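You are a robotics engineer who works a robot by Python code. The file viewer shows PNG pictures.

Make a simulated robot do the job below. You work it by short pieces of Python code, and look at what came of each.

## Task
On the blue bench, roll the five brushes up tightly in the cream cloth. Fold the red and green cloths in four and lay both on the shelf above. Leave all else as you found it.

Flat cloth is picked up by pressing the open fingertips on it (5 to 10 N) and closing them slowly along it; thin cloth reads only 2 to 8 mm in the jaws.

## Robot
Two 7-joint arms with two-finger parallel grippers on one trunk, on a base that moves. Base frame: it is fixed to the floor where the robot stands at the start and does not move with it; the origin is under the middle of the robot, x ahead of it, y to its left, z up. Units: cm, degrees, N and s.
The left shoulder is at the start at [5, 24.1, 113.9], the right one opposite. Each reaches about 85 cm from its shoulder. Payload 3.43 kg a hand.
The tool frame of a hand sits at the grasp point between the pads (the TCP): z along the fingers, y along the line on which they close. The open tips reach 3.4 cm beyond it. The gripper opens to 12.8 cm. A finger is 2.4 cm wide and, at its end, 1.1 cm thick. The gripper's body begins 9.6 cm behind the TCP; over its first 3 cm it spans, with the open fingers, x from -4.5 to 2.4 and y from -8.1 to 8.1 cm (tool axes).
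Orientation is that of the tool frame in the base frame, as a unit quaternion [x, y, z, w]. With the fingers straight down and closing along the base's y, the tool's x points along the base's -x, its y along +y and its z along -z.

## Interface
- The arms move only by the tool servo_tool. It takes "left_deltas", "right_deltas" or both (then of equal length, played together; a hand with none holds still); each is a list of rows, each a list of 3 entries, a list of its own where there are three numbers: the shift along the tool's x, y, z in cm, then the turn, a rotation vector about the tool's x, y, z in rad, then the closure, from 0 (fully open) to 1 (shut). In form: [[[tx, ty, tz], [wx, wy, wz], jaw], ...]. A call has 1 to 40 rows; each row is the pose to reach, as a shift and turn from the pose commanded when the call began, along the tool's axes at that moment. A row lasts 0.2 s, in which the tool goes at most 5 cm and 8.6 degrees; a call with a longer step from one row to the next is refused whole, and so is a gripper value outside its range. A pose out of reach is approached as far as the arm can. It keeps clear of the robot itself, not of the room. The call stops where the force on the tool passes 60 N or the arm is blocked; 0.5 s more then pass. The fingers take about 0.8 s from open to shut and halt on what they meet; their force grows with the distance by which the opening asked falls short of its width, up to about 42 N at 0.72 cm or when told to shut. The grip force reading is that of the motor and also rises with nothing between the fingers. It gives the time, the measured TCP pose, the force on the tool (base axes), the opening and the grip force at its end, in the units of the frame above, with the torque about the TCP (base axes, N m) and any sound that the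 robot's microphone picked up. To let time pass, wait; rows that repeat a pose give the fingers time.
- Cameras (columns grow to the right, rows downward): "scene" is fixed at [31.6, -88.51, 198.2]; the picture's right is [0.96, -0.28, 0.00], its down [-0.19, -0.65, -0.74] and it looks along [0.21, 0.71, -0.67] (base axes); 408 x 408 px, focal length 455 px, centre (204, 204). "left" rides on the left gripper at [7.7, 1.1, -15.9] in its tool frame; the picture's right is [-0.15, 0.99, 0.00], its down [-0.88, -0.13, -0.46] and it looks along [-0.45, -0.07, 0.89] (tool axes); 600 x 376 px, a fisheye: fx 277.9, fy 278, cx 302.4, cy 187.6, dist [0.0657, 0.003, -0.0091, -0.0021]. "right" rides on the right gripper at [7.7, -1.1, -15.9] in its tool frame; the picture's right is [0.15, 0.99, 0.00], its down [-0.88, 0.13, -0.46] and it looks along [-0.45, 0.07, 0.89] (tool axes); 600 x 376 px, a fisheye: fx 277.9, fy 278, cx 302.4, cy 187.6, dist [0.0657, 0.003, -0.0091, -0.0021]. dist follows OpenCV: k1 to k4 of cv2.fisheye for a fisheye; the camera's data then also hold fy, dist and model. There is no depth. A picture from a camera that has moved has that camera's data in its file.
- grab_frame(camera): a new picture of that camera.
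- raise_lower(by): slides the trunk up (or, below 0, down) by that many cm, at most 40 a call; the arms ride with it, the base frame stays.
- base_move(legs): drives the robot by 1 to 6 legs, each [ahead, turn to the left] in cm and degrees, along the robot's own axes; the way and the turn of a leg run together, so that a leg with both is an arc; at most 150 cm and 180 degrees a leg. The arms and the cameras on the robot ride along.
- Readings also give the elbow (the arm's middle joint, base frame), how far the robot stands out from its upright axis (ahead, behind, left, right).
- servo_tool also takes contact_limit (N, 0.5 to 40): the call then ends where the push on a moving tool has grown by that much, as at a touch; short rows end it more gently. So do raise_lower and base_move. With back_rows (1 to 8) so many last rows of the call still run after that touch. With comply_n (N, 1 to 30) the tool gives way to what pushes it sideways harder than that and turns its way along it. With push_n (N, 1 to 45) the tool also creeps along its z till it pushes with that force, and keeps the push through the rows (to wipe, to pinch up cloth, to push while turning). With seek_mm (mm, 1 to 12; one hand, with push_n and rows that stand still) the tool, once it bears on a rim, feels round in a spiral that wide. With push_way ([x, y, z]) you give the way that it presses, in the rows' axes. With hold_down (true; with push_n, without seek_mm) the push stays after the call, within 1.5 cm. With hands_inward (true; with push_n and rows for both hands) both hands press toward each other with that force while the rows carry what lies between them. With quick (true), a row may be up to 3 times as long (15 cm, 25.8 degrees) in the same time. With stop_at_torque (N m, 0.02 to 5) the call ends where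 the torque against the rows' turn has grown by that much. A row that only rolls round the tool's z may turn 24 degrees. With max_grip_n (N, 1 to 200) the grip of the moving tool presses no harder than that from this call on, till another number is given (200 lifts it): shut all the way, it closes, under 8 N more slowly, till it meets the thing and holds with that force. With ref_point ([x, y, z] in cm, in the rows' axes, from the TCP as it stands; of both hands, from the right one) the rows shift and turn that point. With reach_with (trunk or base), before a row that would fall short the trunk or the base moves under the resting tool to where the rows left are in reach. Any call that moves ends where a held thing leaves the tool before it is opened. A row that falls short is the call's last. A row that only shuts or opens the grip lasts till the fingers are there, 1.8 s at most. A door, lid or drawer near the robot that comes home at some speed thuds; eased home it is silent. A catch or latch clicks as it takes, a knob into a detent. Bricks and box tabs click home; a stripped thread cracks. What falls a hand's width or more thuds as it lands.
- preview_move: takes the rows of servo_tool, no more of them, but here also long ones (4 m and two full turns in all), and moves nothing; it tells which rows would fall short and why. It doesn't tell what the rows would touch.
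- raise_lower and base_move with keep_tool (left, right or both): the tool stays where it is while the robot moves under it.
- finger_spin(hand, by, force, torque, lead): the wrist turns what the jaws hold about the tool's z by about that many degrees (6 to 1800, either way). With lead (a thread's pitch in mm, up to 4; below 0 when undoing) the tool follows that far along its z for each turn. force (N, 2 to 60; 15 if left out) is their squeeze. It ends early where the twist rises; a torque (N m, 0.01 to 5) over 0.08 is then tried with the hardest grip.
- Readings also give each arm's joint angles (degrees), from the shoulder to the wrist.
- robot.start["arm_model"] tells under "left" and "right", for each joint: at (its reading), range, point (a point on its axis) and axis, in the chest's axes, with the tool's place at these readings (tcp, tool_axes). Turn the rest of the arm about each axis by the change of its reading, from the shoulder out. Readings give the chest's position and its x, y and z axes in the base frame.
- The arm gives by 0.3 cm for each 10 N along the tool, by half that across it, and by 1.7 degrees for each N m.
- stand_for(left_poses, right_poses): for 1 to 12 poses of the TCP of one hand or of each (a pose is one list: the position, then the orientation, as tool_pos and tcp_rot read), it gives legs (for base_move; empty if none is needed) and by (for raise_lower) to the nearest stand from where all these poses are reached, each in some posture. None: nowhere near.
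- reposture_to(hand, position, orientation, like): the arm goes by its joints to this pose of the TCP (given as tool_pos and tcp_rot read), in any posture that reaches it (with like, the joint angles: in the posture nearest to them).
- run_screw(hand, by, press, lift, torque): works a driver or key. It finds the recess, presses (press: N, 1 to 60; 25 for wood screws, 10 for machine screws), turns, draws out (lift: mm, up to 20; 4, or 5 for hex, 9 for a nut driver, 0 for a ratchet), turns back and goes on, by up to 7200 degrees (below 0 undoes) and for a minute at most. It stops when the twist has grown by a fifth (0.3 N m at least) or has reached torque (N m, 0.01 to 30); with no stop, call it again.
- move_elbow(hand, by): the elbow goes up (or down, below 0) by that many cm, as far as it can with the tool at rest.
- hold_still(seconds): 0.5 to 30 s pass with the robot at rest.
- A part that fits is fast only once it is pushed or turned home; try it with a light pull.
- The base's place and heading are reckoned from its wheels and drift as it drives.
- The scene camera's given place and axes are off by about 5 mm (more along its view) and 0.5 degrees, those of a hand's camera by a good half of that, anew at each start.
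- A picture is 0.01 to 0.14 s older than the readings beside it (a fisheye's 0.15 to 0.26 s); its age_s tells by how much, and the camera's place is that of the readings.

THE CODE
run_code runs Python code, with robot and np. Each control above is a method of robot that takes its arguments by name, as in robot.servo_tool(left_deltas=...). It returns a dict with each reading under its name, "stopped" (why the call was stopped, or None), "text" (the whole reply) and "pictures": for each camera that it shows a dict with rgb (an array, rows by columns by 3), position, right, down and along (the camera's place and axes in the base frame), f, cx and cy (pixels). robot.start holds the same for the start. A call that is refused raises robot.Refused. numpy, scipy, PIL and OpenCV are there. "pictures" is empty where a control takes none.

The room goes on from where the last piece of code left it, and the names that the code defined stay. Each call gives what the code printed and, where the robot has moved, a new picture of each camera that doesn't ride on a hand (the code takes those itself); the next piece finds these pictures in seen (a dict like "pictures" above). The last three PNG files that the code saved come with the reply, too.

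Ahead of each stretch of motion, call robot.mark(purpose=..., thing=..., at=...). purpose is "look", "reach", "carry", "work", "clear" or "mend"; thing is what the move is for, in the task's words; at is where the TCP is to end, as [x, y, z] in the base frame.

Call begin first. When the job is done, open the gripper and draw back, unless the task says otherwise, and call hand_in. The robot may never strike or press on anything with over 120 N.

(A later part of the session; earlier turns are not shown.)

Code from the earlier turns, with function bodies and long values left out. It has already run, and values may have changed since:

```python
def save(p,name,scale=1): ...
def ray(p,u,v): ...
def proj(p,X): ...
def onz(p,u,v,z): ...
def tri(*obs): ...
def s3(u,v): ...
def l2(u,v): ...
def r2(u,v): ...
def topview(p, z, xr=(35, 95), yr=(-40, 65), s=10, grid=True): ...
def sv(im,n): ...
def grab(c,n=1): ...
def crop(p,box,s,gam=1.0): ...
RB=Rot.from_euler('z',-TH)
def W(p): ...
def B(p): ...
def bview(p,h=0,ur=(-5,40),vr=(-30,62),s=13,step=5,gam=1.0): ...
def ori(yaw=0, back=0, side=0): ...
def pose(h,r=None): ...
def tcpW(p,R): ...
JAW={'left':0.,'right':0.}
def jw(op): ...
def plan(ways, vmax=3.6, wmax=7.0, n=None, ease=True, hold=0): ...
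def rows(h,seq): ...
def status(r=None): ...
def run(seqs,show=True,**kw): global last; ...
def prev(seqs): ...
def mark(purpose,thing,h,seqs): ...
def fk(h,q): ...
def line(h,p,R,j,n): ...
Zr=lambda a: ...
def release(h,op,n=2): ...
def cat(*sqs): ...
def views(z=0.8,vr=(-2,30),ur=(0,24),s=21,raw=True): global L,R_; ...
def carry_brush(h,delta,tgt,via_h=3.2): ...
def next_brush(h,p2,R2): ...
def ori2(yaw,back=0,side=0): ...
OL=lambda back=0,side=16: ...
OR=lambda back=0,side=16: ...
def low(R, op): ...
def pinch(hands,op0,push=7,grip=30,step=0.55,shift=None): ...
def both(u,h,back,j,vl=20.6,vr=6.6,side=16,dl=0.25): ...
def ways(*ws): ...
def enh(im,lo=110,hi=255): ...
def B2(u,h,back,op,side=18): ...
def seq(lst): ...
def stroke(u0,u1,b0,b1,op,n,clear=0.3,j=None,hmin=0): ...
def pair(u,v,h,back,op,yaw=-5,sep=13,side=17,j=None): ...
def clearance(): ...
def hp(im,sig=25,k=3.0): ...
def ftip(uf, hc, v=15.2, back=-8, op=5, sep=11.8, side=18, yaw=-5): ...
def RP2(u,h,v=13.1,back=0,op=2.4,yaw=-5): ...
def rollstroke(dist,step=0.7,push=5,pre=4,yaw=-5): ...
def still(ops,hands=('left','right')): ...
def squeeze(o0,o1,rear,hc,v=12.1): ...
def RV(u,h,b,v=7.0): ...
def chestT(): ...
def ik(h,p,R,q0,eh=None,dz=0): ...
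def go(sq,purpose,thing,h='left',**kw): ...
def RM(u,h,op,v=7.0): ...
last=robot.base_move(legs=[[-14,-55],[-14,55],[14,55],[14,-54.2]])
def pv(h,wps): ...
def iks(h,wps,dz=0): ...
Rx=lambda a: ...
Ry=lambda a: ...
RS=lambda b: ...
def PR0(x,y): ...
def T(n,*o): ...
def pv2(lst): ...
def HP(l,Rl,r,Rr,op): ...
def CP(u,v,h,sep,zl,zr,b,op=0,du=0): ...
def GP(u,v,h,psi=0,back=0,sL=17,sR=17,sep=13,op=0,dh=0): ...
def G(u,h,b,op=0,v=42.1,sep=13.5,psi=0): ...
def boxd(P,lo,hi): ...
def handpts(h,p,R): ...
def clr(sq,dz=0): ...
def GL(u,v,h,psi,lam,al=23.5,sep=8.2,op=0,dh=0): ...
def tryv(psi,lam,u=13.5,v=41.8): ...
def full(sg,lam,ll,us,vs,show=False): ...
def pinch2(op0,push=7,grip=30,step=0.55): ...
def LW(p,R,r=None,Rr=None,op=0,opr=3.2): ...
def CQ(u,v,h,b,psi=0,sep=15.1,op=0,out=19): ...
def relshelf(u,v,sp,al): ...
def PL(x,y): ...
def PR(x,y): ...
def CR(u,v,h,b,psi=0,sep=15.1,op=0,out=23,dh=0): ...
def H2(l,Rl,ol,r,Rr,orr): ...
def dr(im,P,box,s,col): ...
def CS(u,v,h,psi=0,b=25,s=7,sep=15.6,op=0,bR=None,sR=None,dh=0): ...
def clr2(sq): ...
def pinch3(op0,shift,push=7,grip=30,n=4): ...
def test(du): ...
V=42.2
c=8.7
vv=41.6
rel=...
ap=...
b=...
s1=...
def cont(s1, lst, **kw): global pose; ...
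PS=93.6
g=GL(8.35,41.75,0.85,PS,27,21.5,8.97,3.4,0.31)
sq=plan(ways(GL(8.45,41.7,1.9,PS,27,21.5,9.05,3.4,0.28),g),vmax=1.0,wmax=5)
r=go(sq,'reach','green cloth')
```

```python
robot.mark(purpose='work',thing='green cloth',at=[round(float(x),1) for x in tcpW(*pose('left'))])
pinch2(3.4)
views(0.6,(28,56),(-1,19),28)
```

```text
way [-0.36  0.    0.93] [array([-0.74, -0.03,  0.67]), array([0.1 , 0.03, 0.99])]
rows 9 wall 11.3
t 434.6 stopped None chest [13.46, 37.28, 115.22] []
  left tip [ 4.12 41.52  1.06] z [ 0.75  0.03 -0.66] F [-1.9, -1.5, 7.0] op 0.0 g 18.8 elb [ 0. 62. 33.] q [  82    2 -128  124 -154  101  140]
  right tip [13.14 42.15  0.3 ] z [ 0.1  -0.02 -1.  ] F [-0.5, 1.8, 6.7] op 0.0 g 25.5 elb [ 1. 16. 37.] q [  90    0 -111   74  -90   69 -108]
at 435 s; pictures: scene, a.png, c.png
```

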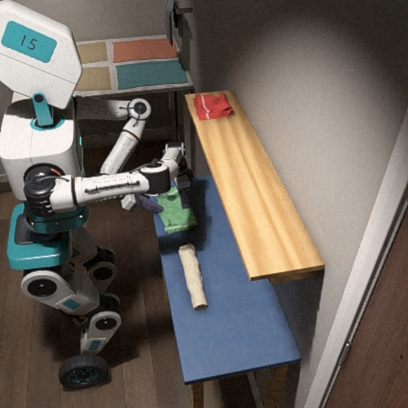

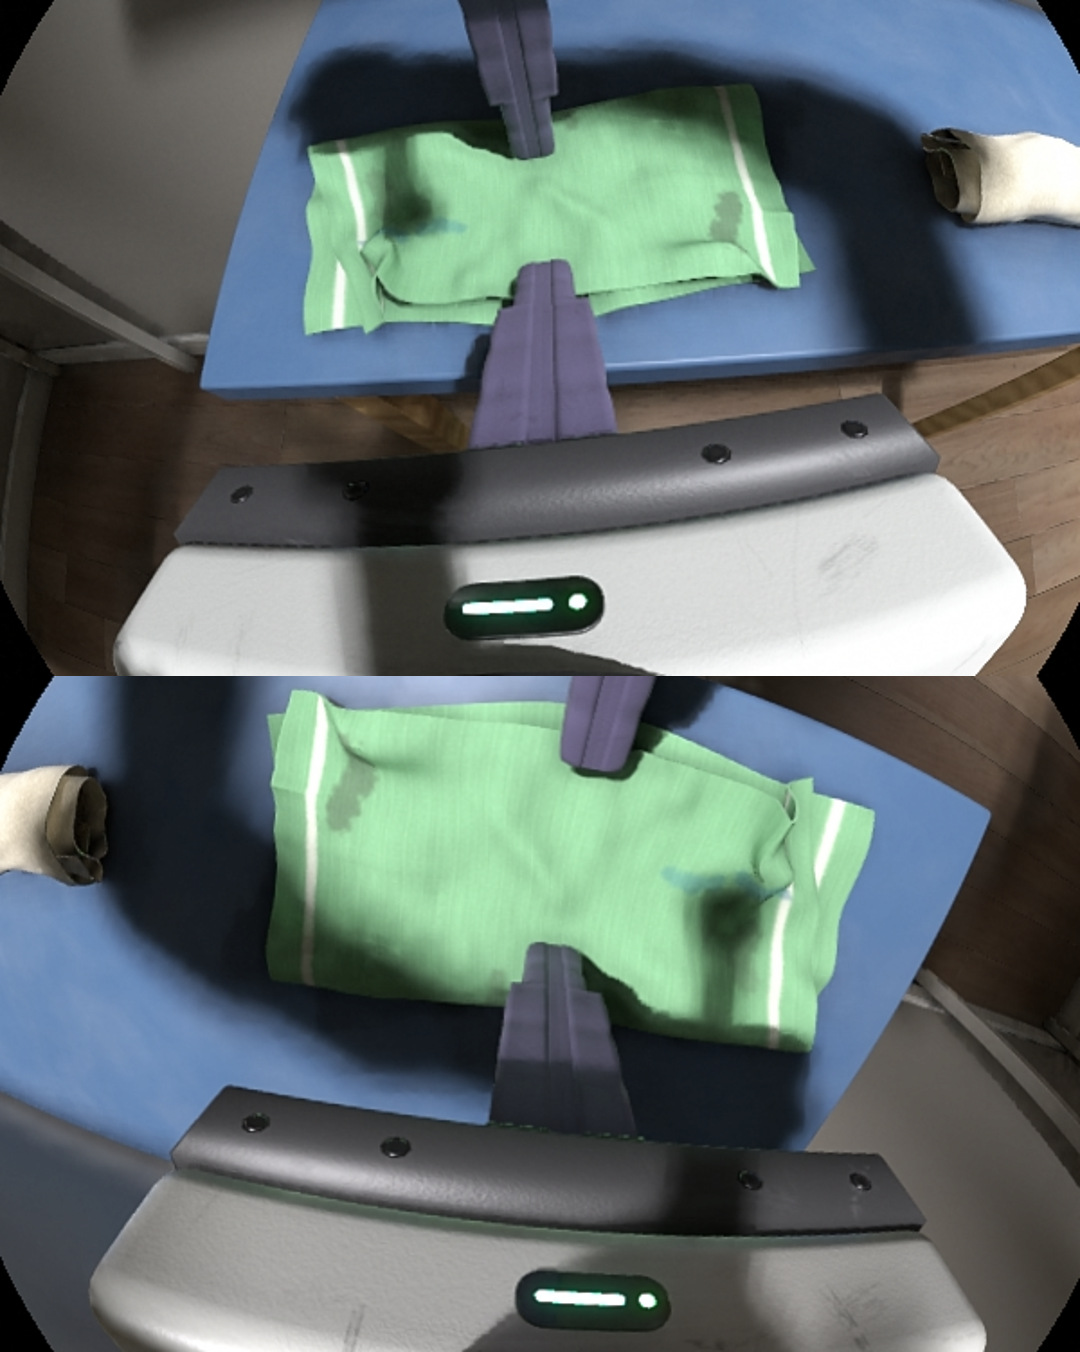

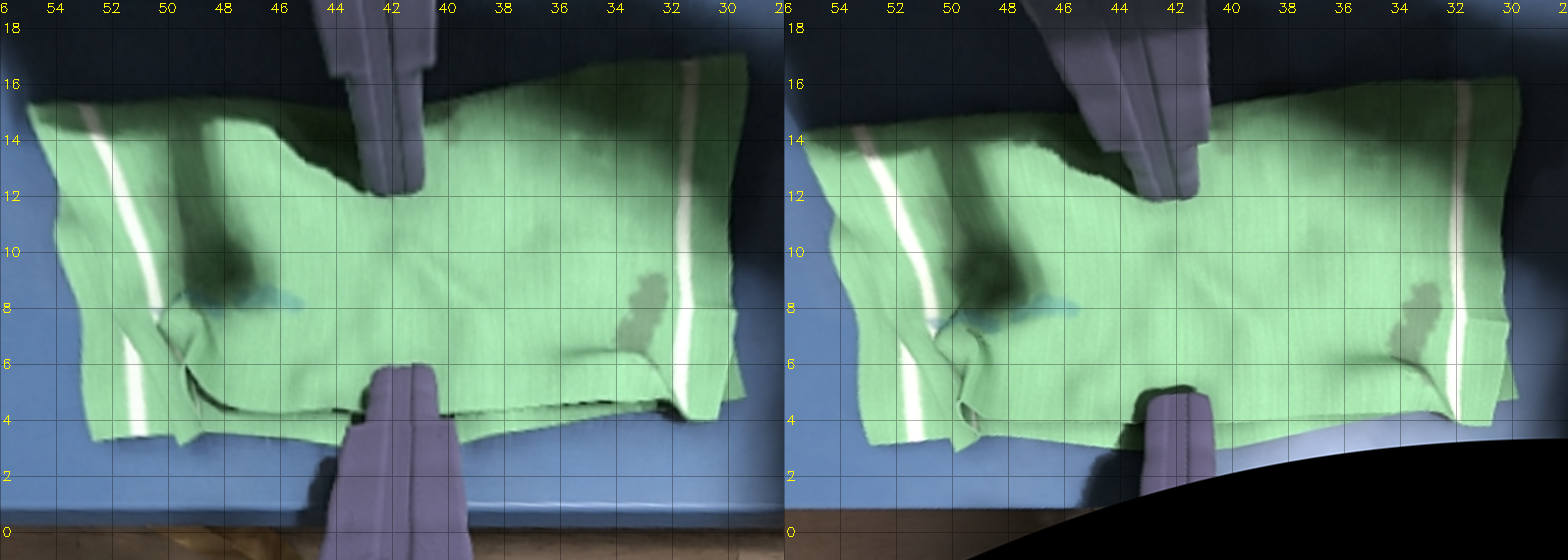

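```python
for h in ('left','right'):
    p,R=pose(h); print(h,'y axis',np.round(R.apply([0,1,0]),3),'x',np.round(R.apply([1,0,0]),3),'torque',last[h+'_torque'])
    print('  cmd y',np.round(g[h][1].apply([0,1,0]),3))
gr=GL(12.8,42,3.0,-84.5,27,21.5,9.5,3.4,-0.3)
for h in gr: print('red',h,np.round(gr[h][1].apply([0,1,0]),3))
print(last['text'][:600])
print(RB.as_rotvec(degrees=True))
```

```text
left y axis [ 0.06 -1.    0.03] x [0.66 0.06 0.75] torque [0.25, -0.2, 0.12]
  cmd y [ 0.06 -1.    0.03]
right y axis [-0.07  1.   -0.02] x [-0.99 -0.07 -0.09] torque [0.02, 0.05, 0.21]
  cmd y [-0.06  1.   -0.03]
red left [-0.1   0.99 -0.04]
red right [ 0.1  -0.99  0.04]
t: 434.6
left_tool_pos: [50.42, 37.58, 80.35]
left_tcp_rot: [0.911, -0.002, 0.413, 0.015]
left_wrist_force: [-1.9, -1.5, 7.0]
left_mean force: [-1.3, -1.45, 6.01]
left_torque: [0.25, -0.2, 0.12]
left_opening: 0.0
left_grip_force: 18.8
left_joint angles: [81.8, 1.9, -127.7, 123.9, -153.9, 101.0, 140.5]
left_elbow: [50.8, 58.0, 109.6]
right_tool_pos: [61.7, 37.48, 80.73]
right_tcp_rot: [0.004, 0.999, -0.012, 0.047]
right_wrist_force: [-0.5, 1.8, 6.7]
right_mean force: [-0.56, 1.17, 6.25]
right_torque: [0.02, 0.05, 0.21]
right_opening: 0.0
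right_grip_force: 25.5
right_joint angles: [89.7, -0.1, -
[ 0.   0.  -4.5]
at 435 s; pictures: none, as the robot has not moved
```

```python
RLq=Zr(96)*ori(90,0,48.5); RRq=Zr(94)*ori(-90,0,5.5)
print(RLq.apply([0,1,0]),RLq.apply([0,0,1]),RRq.apply([0,1,0]),RRq.apply([0,0,1]))
pl,Rl=pose('left'); pr,Rr=pose('right')
n=[H2((4.0,41.4,2.1),RLq,0,(13.1,42.1,2.2),RRq,0.0),H2((4.1,40.5,2.6),RLq,2.6,(13.1,41.4,2.9),RRq,2.6),H2((4.25,39.9,2.1),RLq,3.4,(13.1,40.8,2.2),RRq,3.4),H2((4.3,39.85,1.15),RLq,3.4,(13.05,40.75,0.5),RRq,3.4)]
sq=plan(ways(*n),vmax=0.9,wmax=4); print(len(sq['left'])); clr2(sq)
r=go(sq,'mend','green cloth')
if r:
    for h in ('left','right'): print(h,np.round(pose(h)[1].apply([0,1,0]),4).tolist())
    views(0.3,(28,54),(-1,19),30)
```

```text
[ 0.1  -0.99 -0.  ] [ 0.74  0.08 -0.66] [-0.07  1.   -0.  ] [ 0.1   0.01 -1.  ]
9
left {}
right {}
hand-hand points 3.3 8
bracket (np.float64(14.4), 4)
hand-hand [3.7 3.8 3.7 3.7 3.7 3.5 3.4 3.3 3.3]
rows 9 wall 6.2
t 436.6 stopped None chest [13.5, 37.27, 115.18] []
  left tip [ 4.24 39.83  1.06] z [ 0.74  0.07 -0.67] F [-0.7, -1.5, 3.7] op 3.36 g 0.3 elb [ 0. 59. 33.] q [  82   -2 -125  119 -148  102  140]
  right tip [13.1  40.65  0.33] z [ 0.1  -0.   -0.99] F [-1.4, 0.5, 3.3] op 3.39 g 0.1 elb [ 1. 14. 38.] q [  90    3 -111   79  -92   68 -107]
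left [0.1027, -0.9947, 0.0043]
right [-0.068, 0.9976, -0.0095]
at 437 s; pictures: scene, a.png, c.png
```

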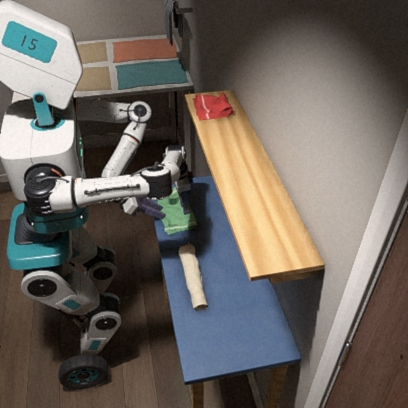

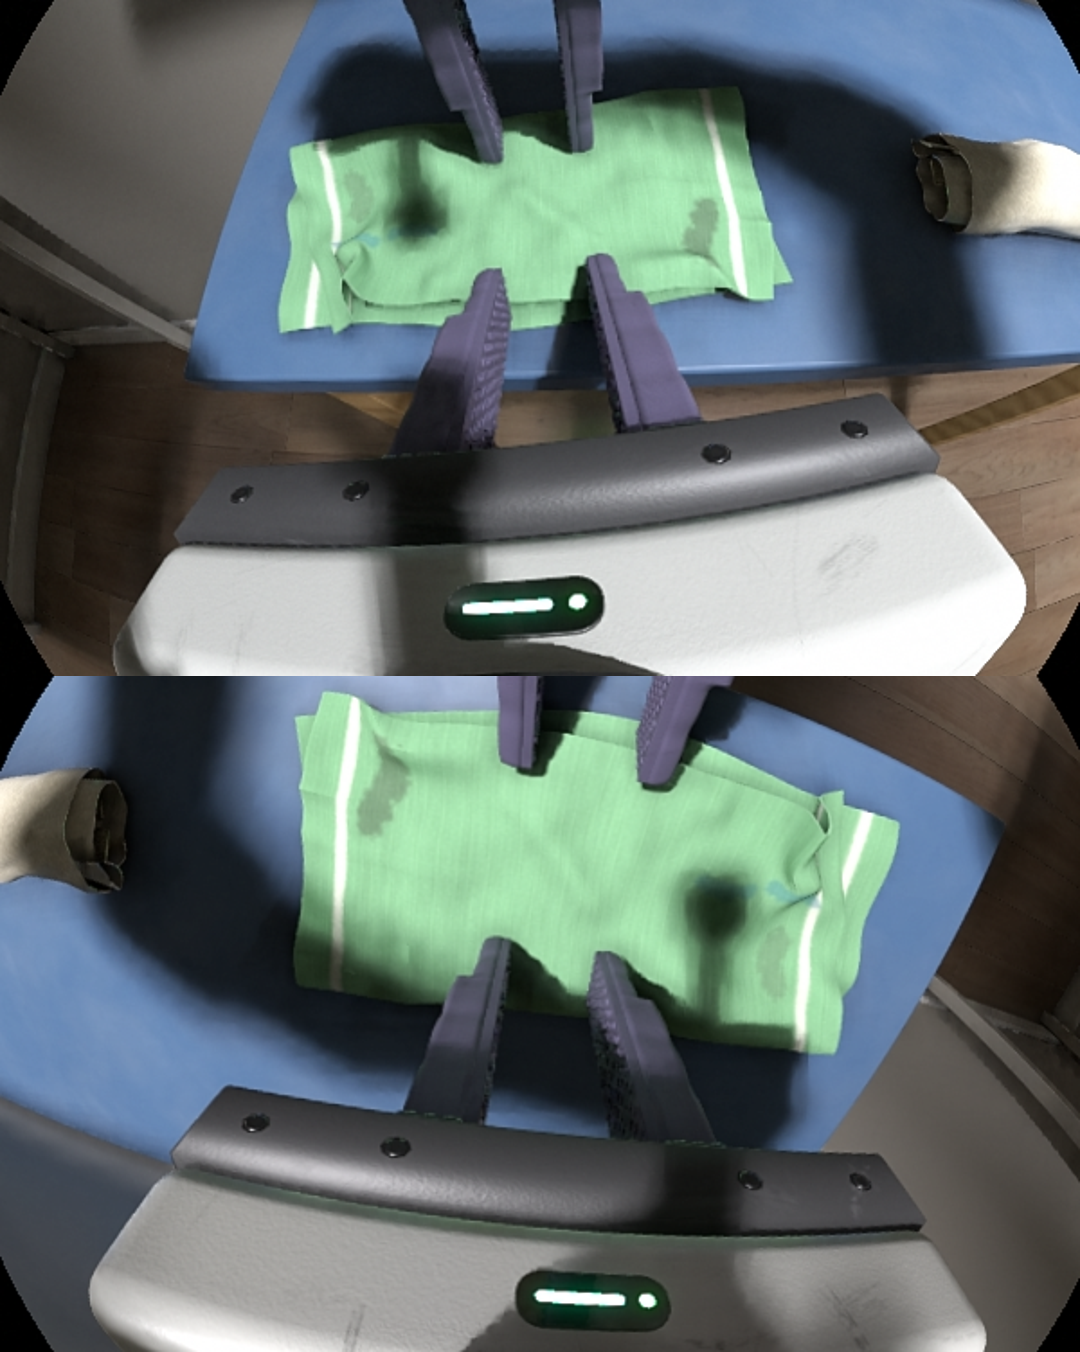

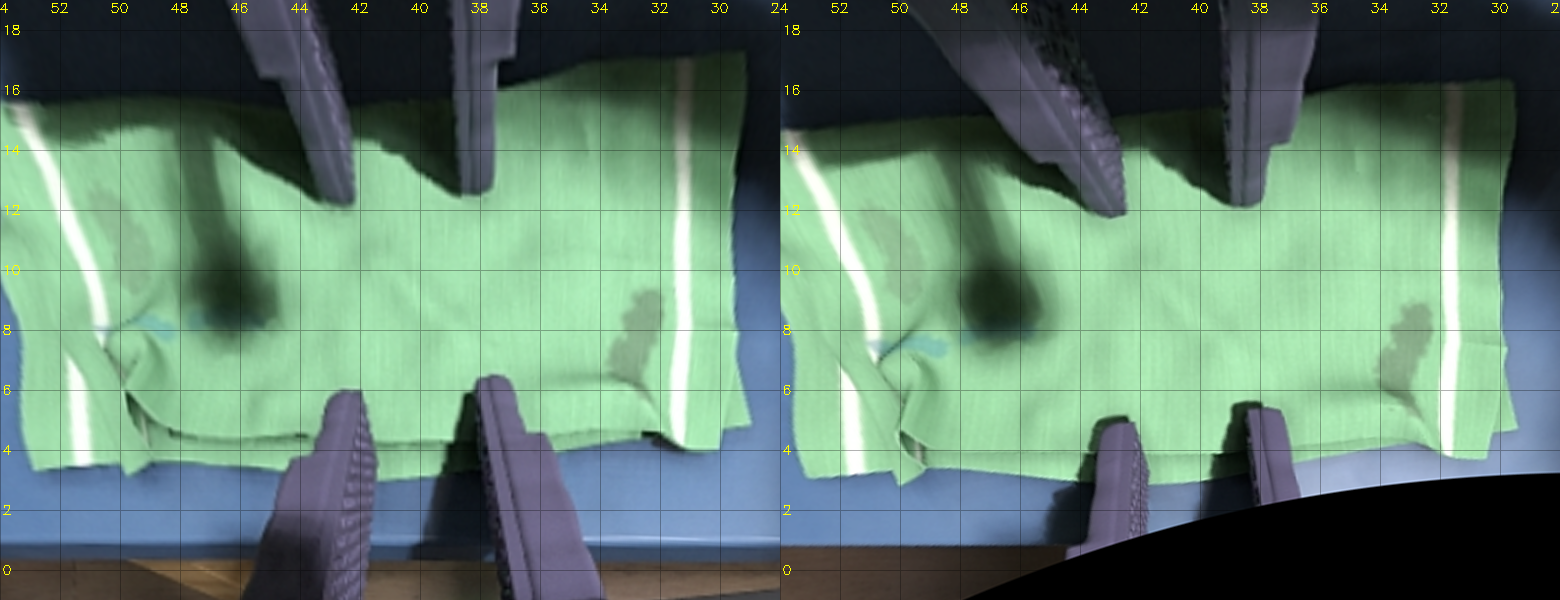

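```python
def pinch4(op0,Rs,push=8,grip=30,step=0.45):
    sq={}; ws=[]
    for h in Rs:
        p,_=pose(h); R=Rs[h]; ops=list(np.arange(op0-step,0.8,-step))+[0,0]
        sq[h]=[(p,R,jw(op0))]*3+[(p,R,jw(o)) for o in ops]; ws.append(R.inv().apply([0,0,-1]))
    w=np.sum(ws,0); w/=np.linalg.norm(w); print('way',w)
    return run(sq,push_n=push,push_way=[round(float(x),3) for x in w],max_grip_n=grip)
robot.mark(purpose='work',thing='green cloth',at=[round(float(x),1) for x in tcpW(*pose('left'))])
pinch4(3.4,{'left':RLq,'right':RRq})
for h in ('left','right'): print(h,np.round(pose(h)[1].apply([0,1,0]),4).tolist())
views(0.6,(26,54),(-1,19),28)
```

```text
way [-0.37  0.    0.93]
rows 10 wall 14.4
t 440.7 stopped None chest [13.45, 37.28, 115.16] []
  left tip [ 4.39 39.79  1.07] z [ 0.75  0.08 -0.66] F [-1.5, -0.5, 7.6] op 0.28 g 26.2 elb [ 0. 59. 32.] q [  81   -3 -125  119 -148  102  140]
  right tip [13.27 40.7   0.3 ] z [ 0.1   0.01 -0.99] F [-1.2, 1.4, 6.7] op 0.21 g 26.0 elb [ 1. 14. 37.] q [  90    4 -111   78  -91   68 -108]
left [0.1096, -0.994, -0.0011]
right [-0.0727, 0.9973, 0.0043]
at 441 s; pictures: scene, a.png, c.png
```

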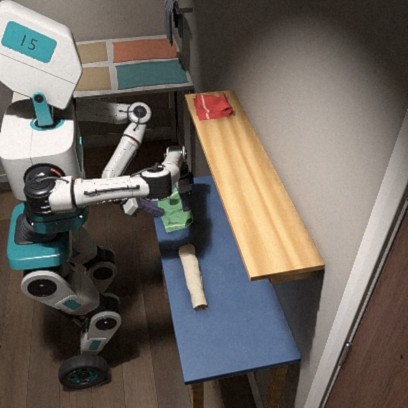

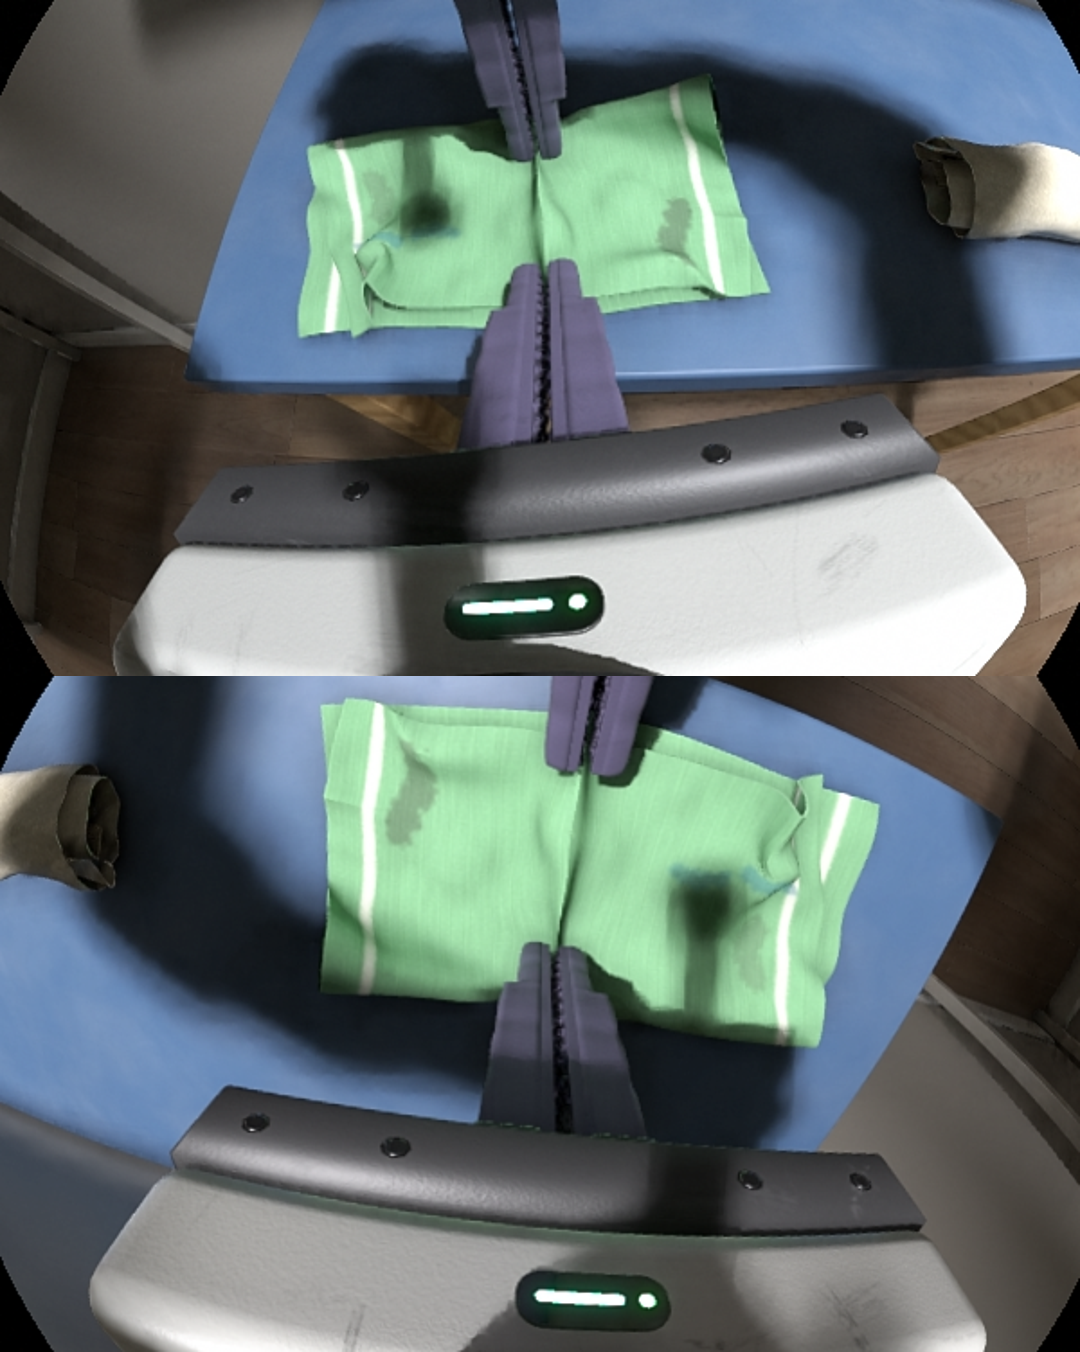

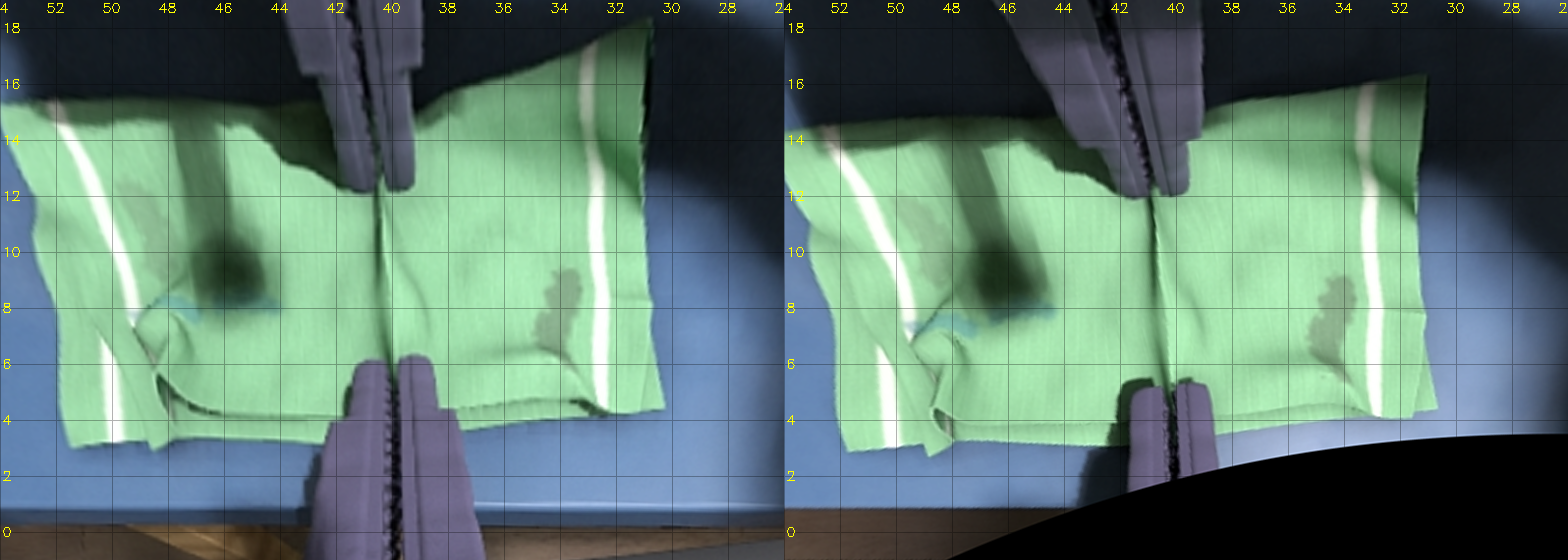

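```python
n=[GL(8.8,40.25,3.5,95,27.5,21.6,8.95,0,0.3),GL(8.8,40.1,7.5,91,29,21.8,8.95,0,0.15),GL(8.8,39.5,12.3,78,31,21.8,8.95)]
rest=[GL(9.2,37.5,17,50,30,21.8,8.95),GL(8.7,34,23,20,27,21.8,8.9),GL(7.2,32,33,0,28,21.8,8.8),GL(9.0,30.5,41,0,28,21.8,9.0),GL(13,30.5,44.4,0,26,21.8,9.0),GL(29,30.5,42,0,26,21.8,9.0)]
print(pv2(n+rest))
sq=plan(ways(*n),vmax=2.0,wmax=5); print(len(sq['left'])); clr2(sq)
r=go(sq,'work','green cloth')
if r:
    views(0.3,(26,54),(-1,19),28)
    S=grab('scene',4); sv(crop(S,(130,150,250,250),7,0.65),'b.png')
```

```text
every row is in reach
9
left {}
right {('wrist', 'shelf'): (np.float64(2.0), 5), ('fore', 'shelf'): (np.float64(2.0), 5)}
hand-hand points 3.5 0
bracket (np.float64(14.0), 3)
hand-hand [3.4 3.5 3.6 3.7 3.7 3.7 3.7 3.7 3.7]
rows 9 wall 8.5
t 443.0 stopped None chest [13.55, 37.26, 115.16] []
  left tip [ 4.58 40.51 11.95] z [ 0.78 -0.1  -0.62] F [-1.3, -2.1, -1.0] op 0.28 g 26.1 elb [ 0. 63. 44.] q [ 103    4 -122  138 -144   96  128]
  right tip [13.27 38.55 11.9 ] z [ 0.16  0.08 -0.98] F [0.7, 0.5, -0.6] op 0.21 g 25.1 elb [-0.  8. 44.] q [ 102   14 -104   93  -87   72  -89]
at 443 s; pictures: scene, a.png, c.png, b.png
```

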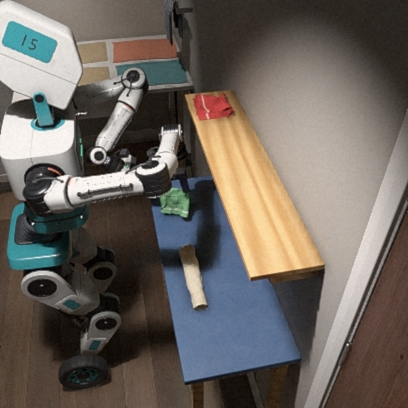

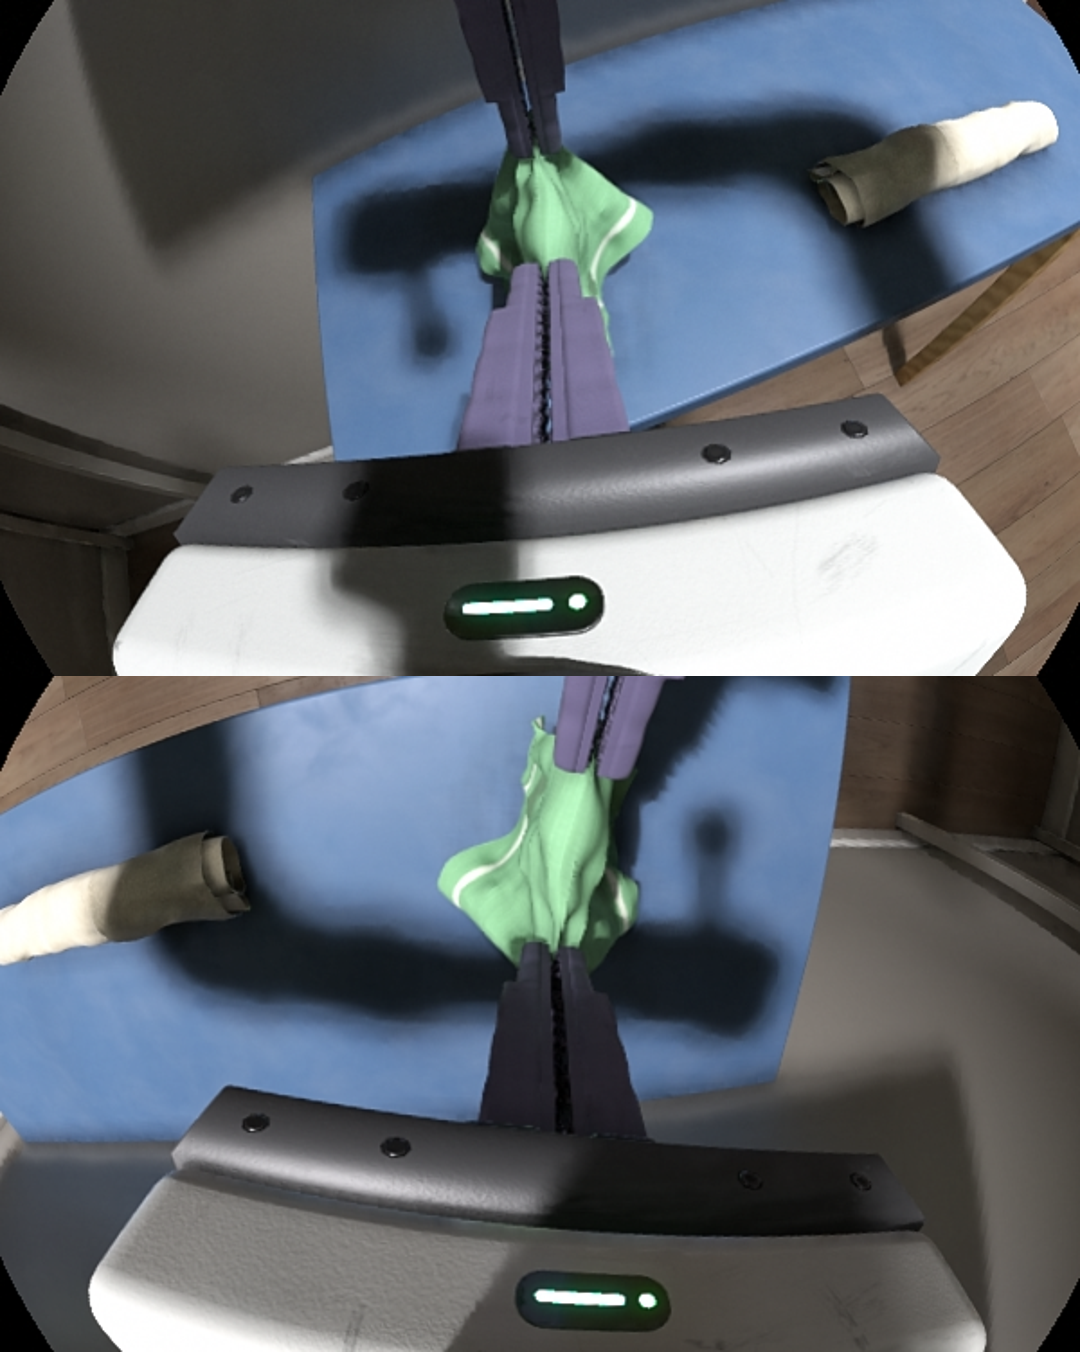

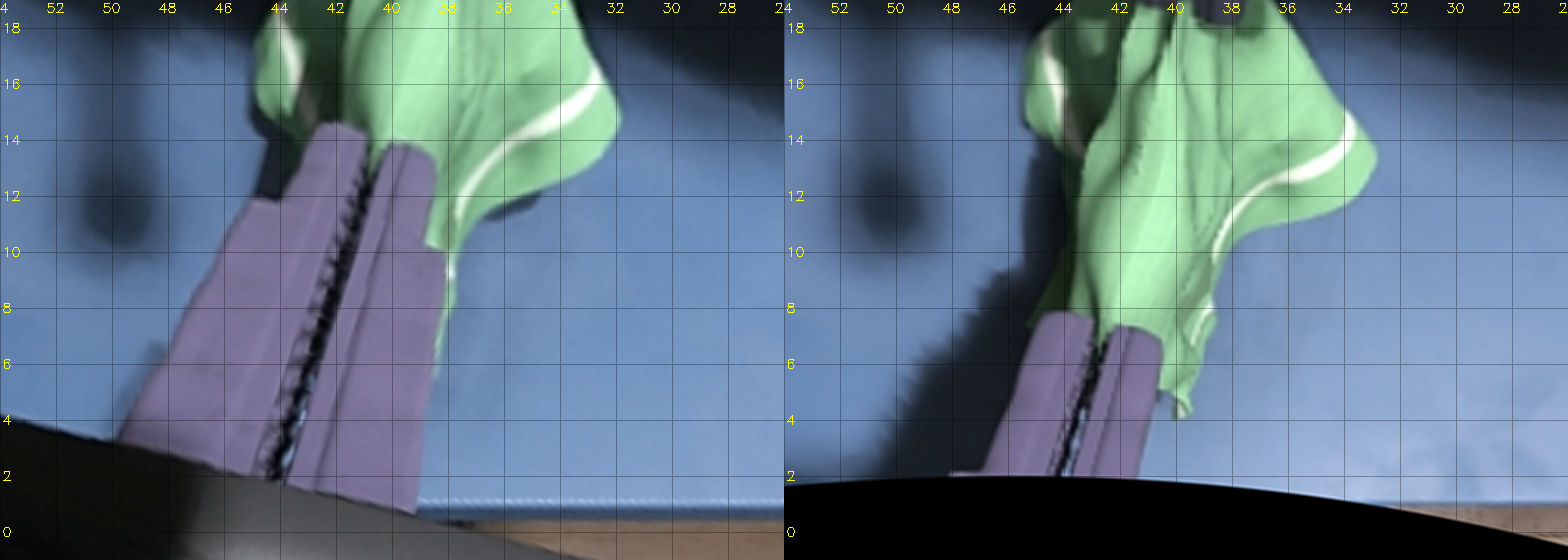

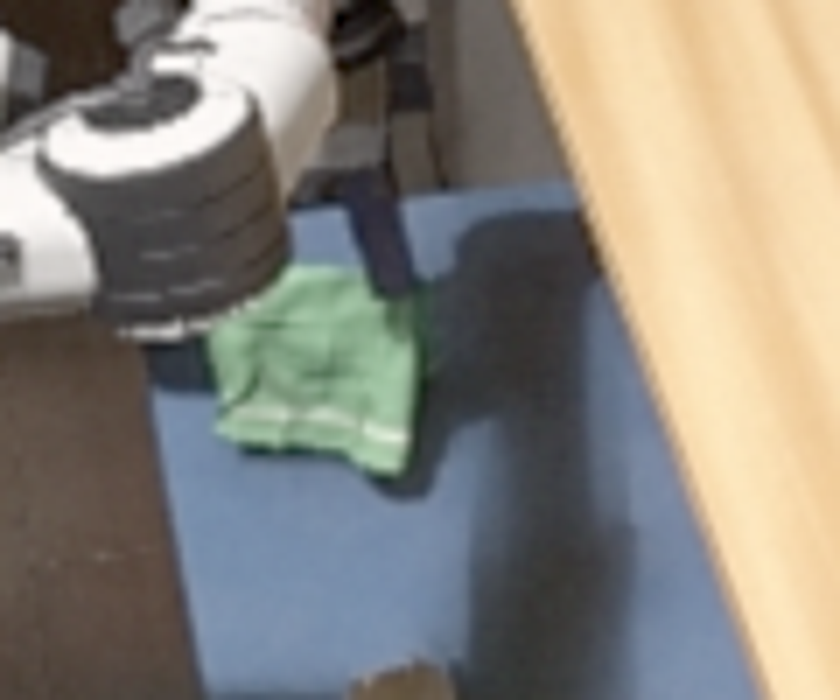

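```python
VS=30.0
n=[GL(9.0,37.5,17,50,30,21.8,8.95),GL(8.3,34,23,20,27.5,21.8,8.9),GL(7.2,31.5,33,0,28,21.8,8.85),GL(9.0,VS,41,0,28,21.8,8.95)]
sq=plan(ways(*n),vmax=3.0,wmax=6); print(len(sq['left'])); clr2(sq)
r=go(sq,'carry','green cloth')
if r:
    views(40.2,(16,56),(0,34),18)
    S=grab('scene',6); sv(crop(S,(130,85,260,215),7,0.7),'b.png')
```

```text
19
left {}
right {('body', 'shelf'): (np.float64(0.9), 7), ('wrist', 'shelf'): (np.float64(2.1), 0), ('fore', 'shelf'): (np.float64(2.3), 0)}
hand-hand points 3.3 13
bracket (np.float64(12.4), 12)
hand-hand [3.7 3.7 3.7 3.7 3.8 4.  4.3 4.2 3.9 3.7 3.6 3.5 3.3 3.3 3.3 3.4 3.4 3.4 3.4]
rows 19 wall 19.3
t 447.3 stopped None chest [13.55, 37.26, 115.15] []
  left tip [ 8.97 34.46 41.  ] z [ 0.43 -0.38 -0.82] F [-0.2, -2.4, -0.4] op 0.28 g 24.7 elb [-14.  73.  62.] q [ 146   23 -107  103  -58   59  -18]
  right tip [ 8.89 25.68 41.  ] z [ 0.44  0.37 -0.82] F [-1.4, 3.8, -3.0] op 0.21 g 25.6 elb [-14.  -9.  51.] q [128  53 -84 113 -69  81 -28]
at 448 s; pictures: scene, a.png, c.png, b.png
```

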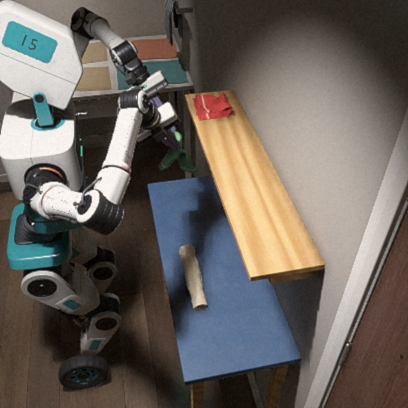

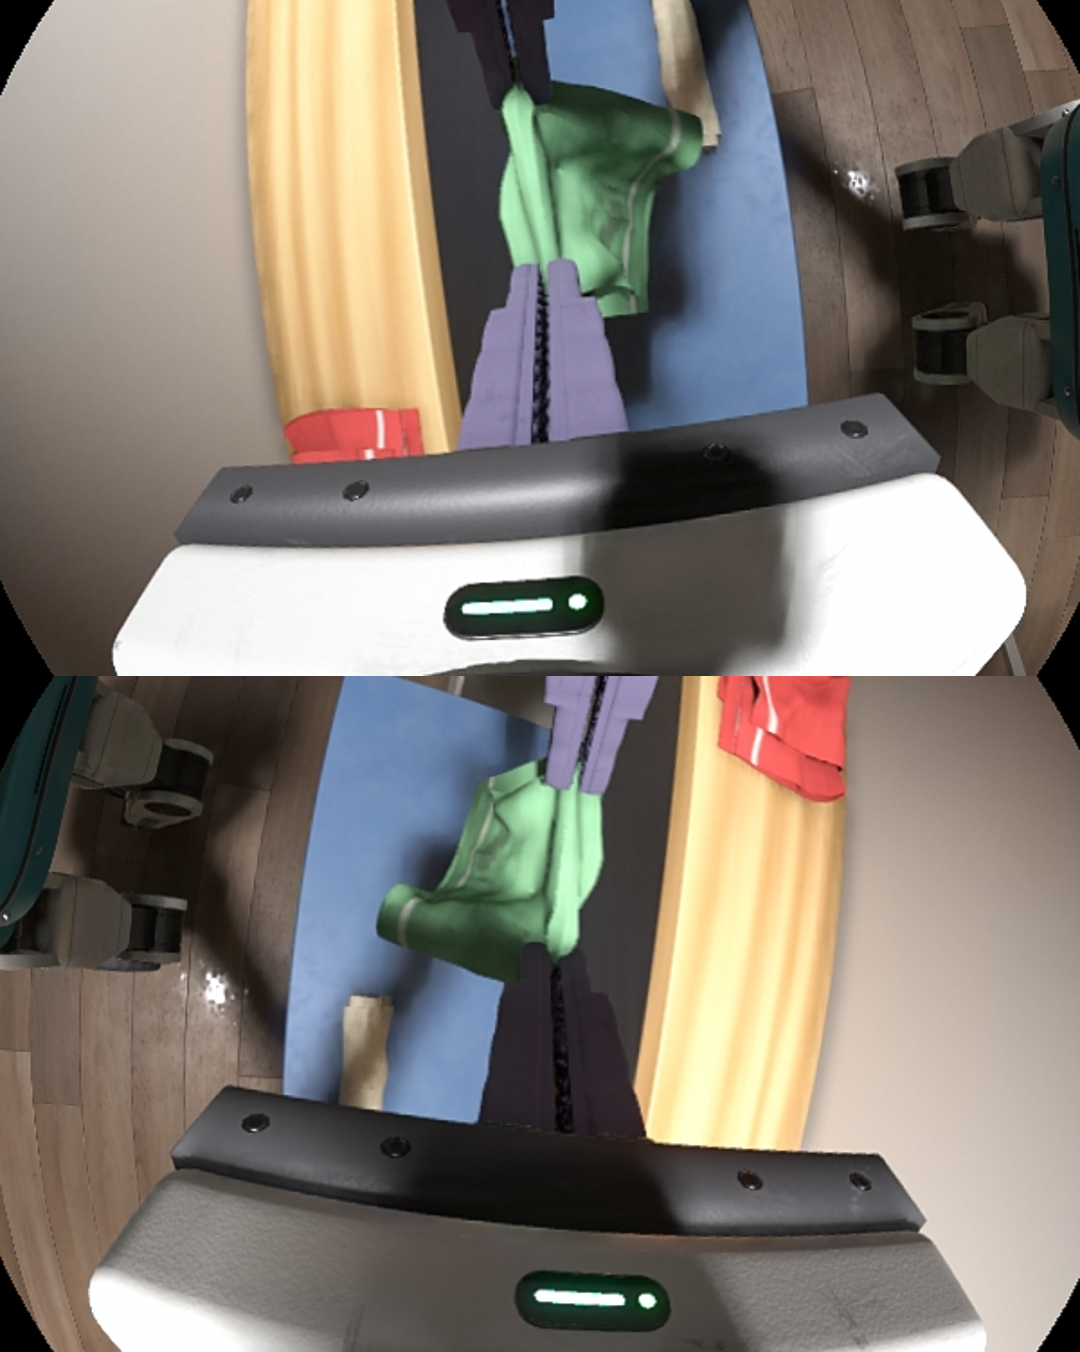

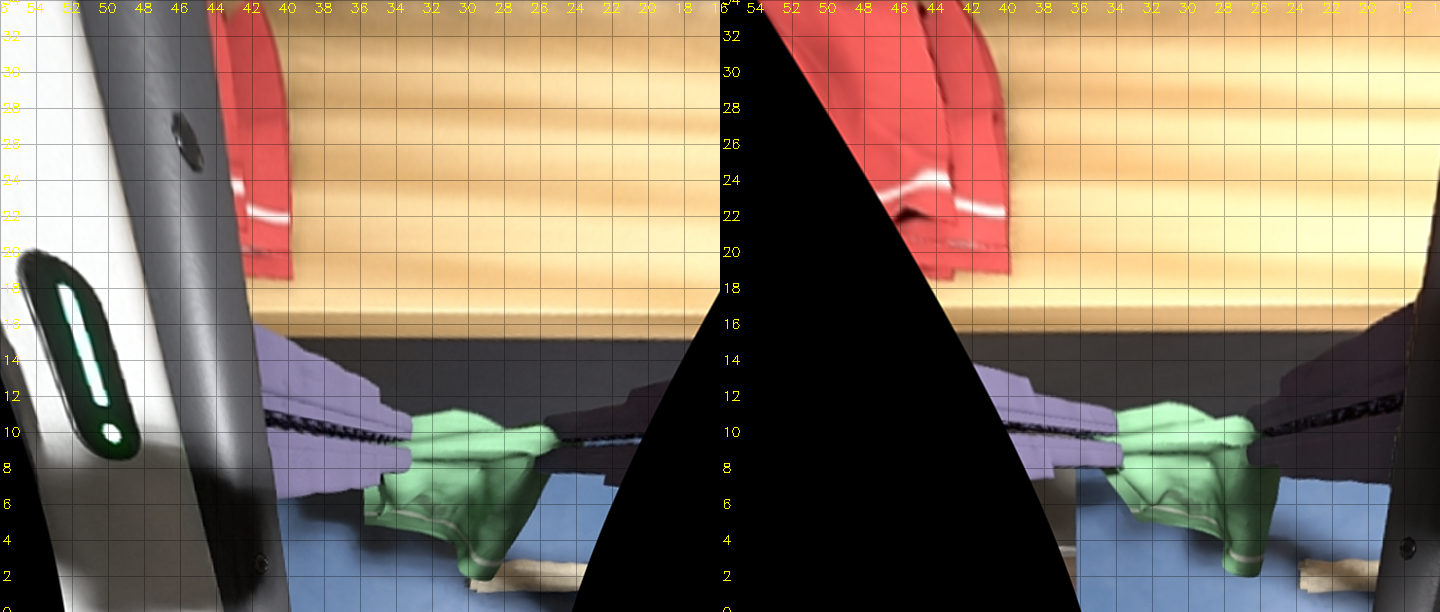

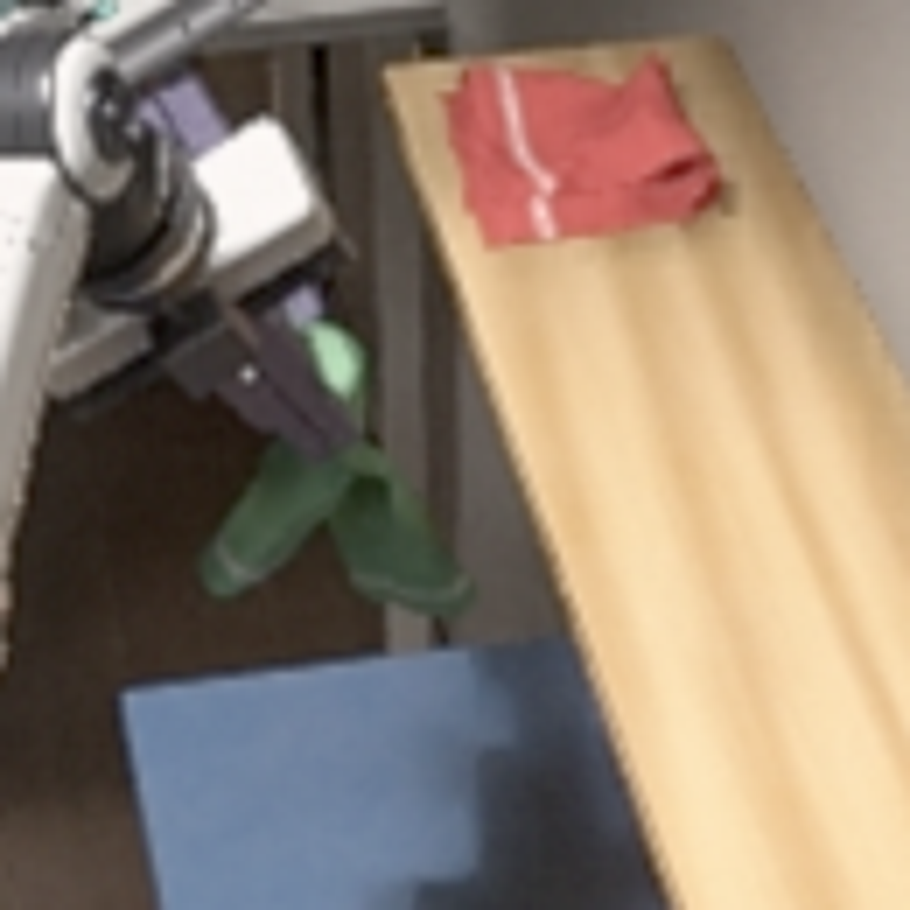

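```python
sp2=9.05
n=[GL(13,VS,44.4,0,26,21.8,sp2),GL(18,VS,43.5,0,25,21.8,sp2),GL(24,VS,42.6,0,25,21.8,sp2),GL(29,VS,42.0,0,26,21.8,sp2)]
sq=plan(ways(*n),vmax=2.2,wmax=6); print(len(sq['left'])); clr(sq)
r=go(sq,'carry','green cloth')
if r:
    views(40.8,(16,46),(12,35),26)
    S=grab('scene',6); sv(crop(S,(165,85,275,185),9,0.7),'b.png')
```

```text
12
left {('body', 'wall'): (np.float64(2.6), 11)}
right {('body', 'wall'): (np.float64(2.6), 11)}
hand-hand points 3.4 0
rows 12 wall 14.4
t 450.6 stopped None chest [13.54, 37.26, 115.18] []
  left tip [28.97 34.42 42.04] z [ 0.4  -0.38 -0.83] F [-1.2, -5.8, 1.9] op 0.28 g 25.5 elb [-4. 62. 55.] q [ 125    4 -106   45  -55   72  -54]
  right tip [28.92 25.5  42.04] z [ 0.4   0.37 -0.84] F [-0.7, 6.1, -1.6] op 0.21 g 25.4 elb [-5.  2. 51.] q [118  28 -87  59 -72  82 -59]
at 451 s; pictures: scene, a.png, c.png, b.png
```

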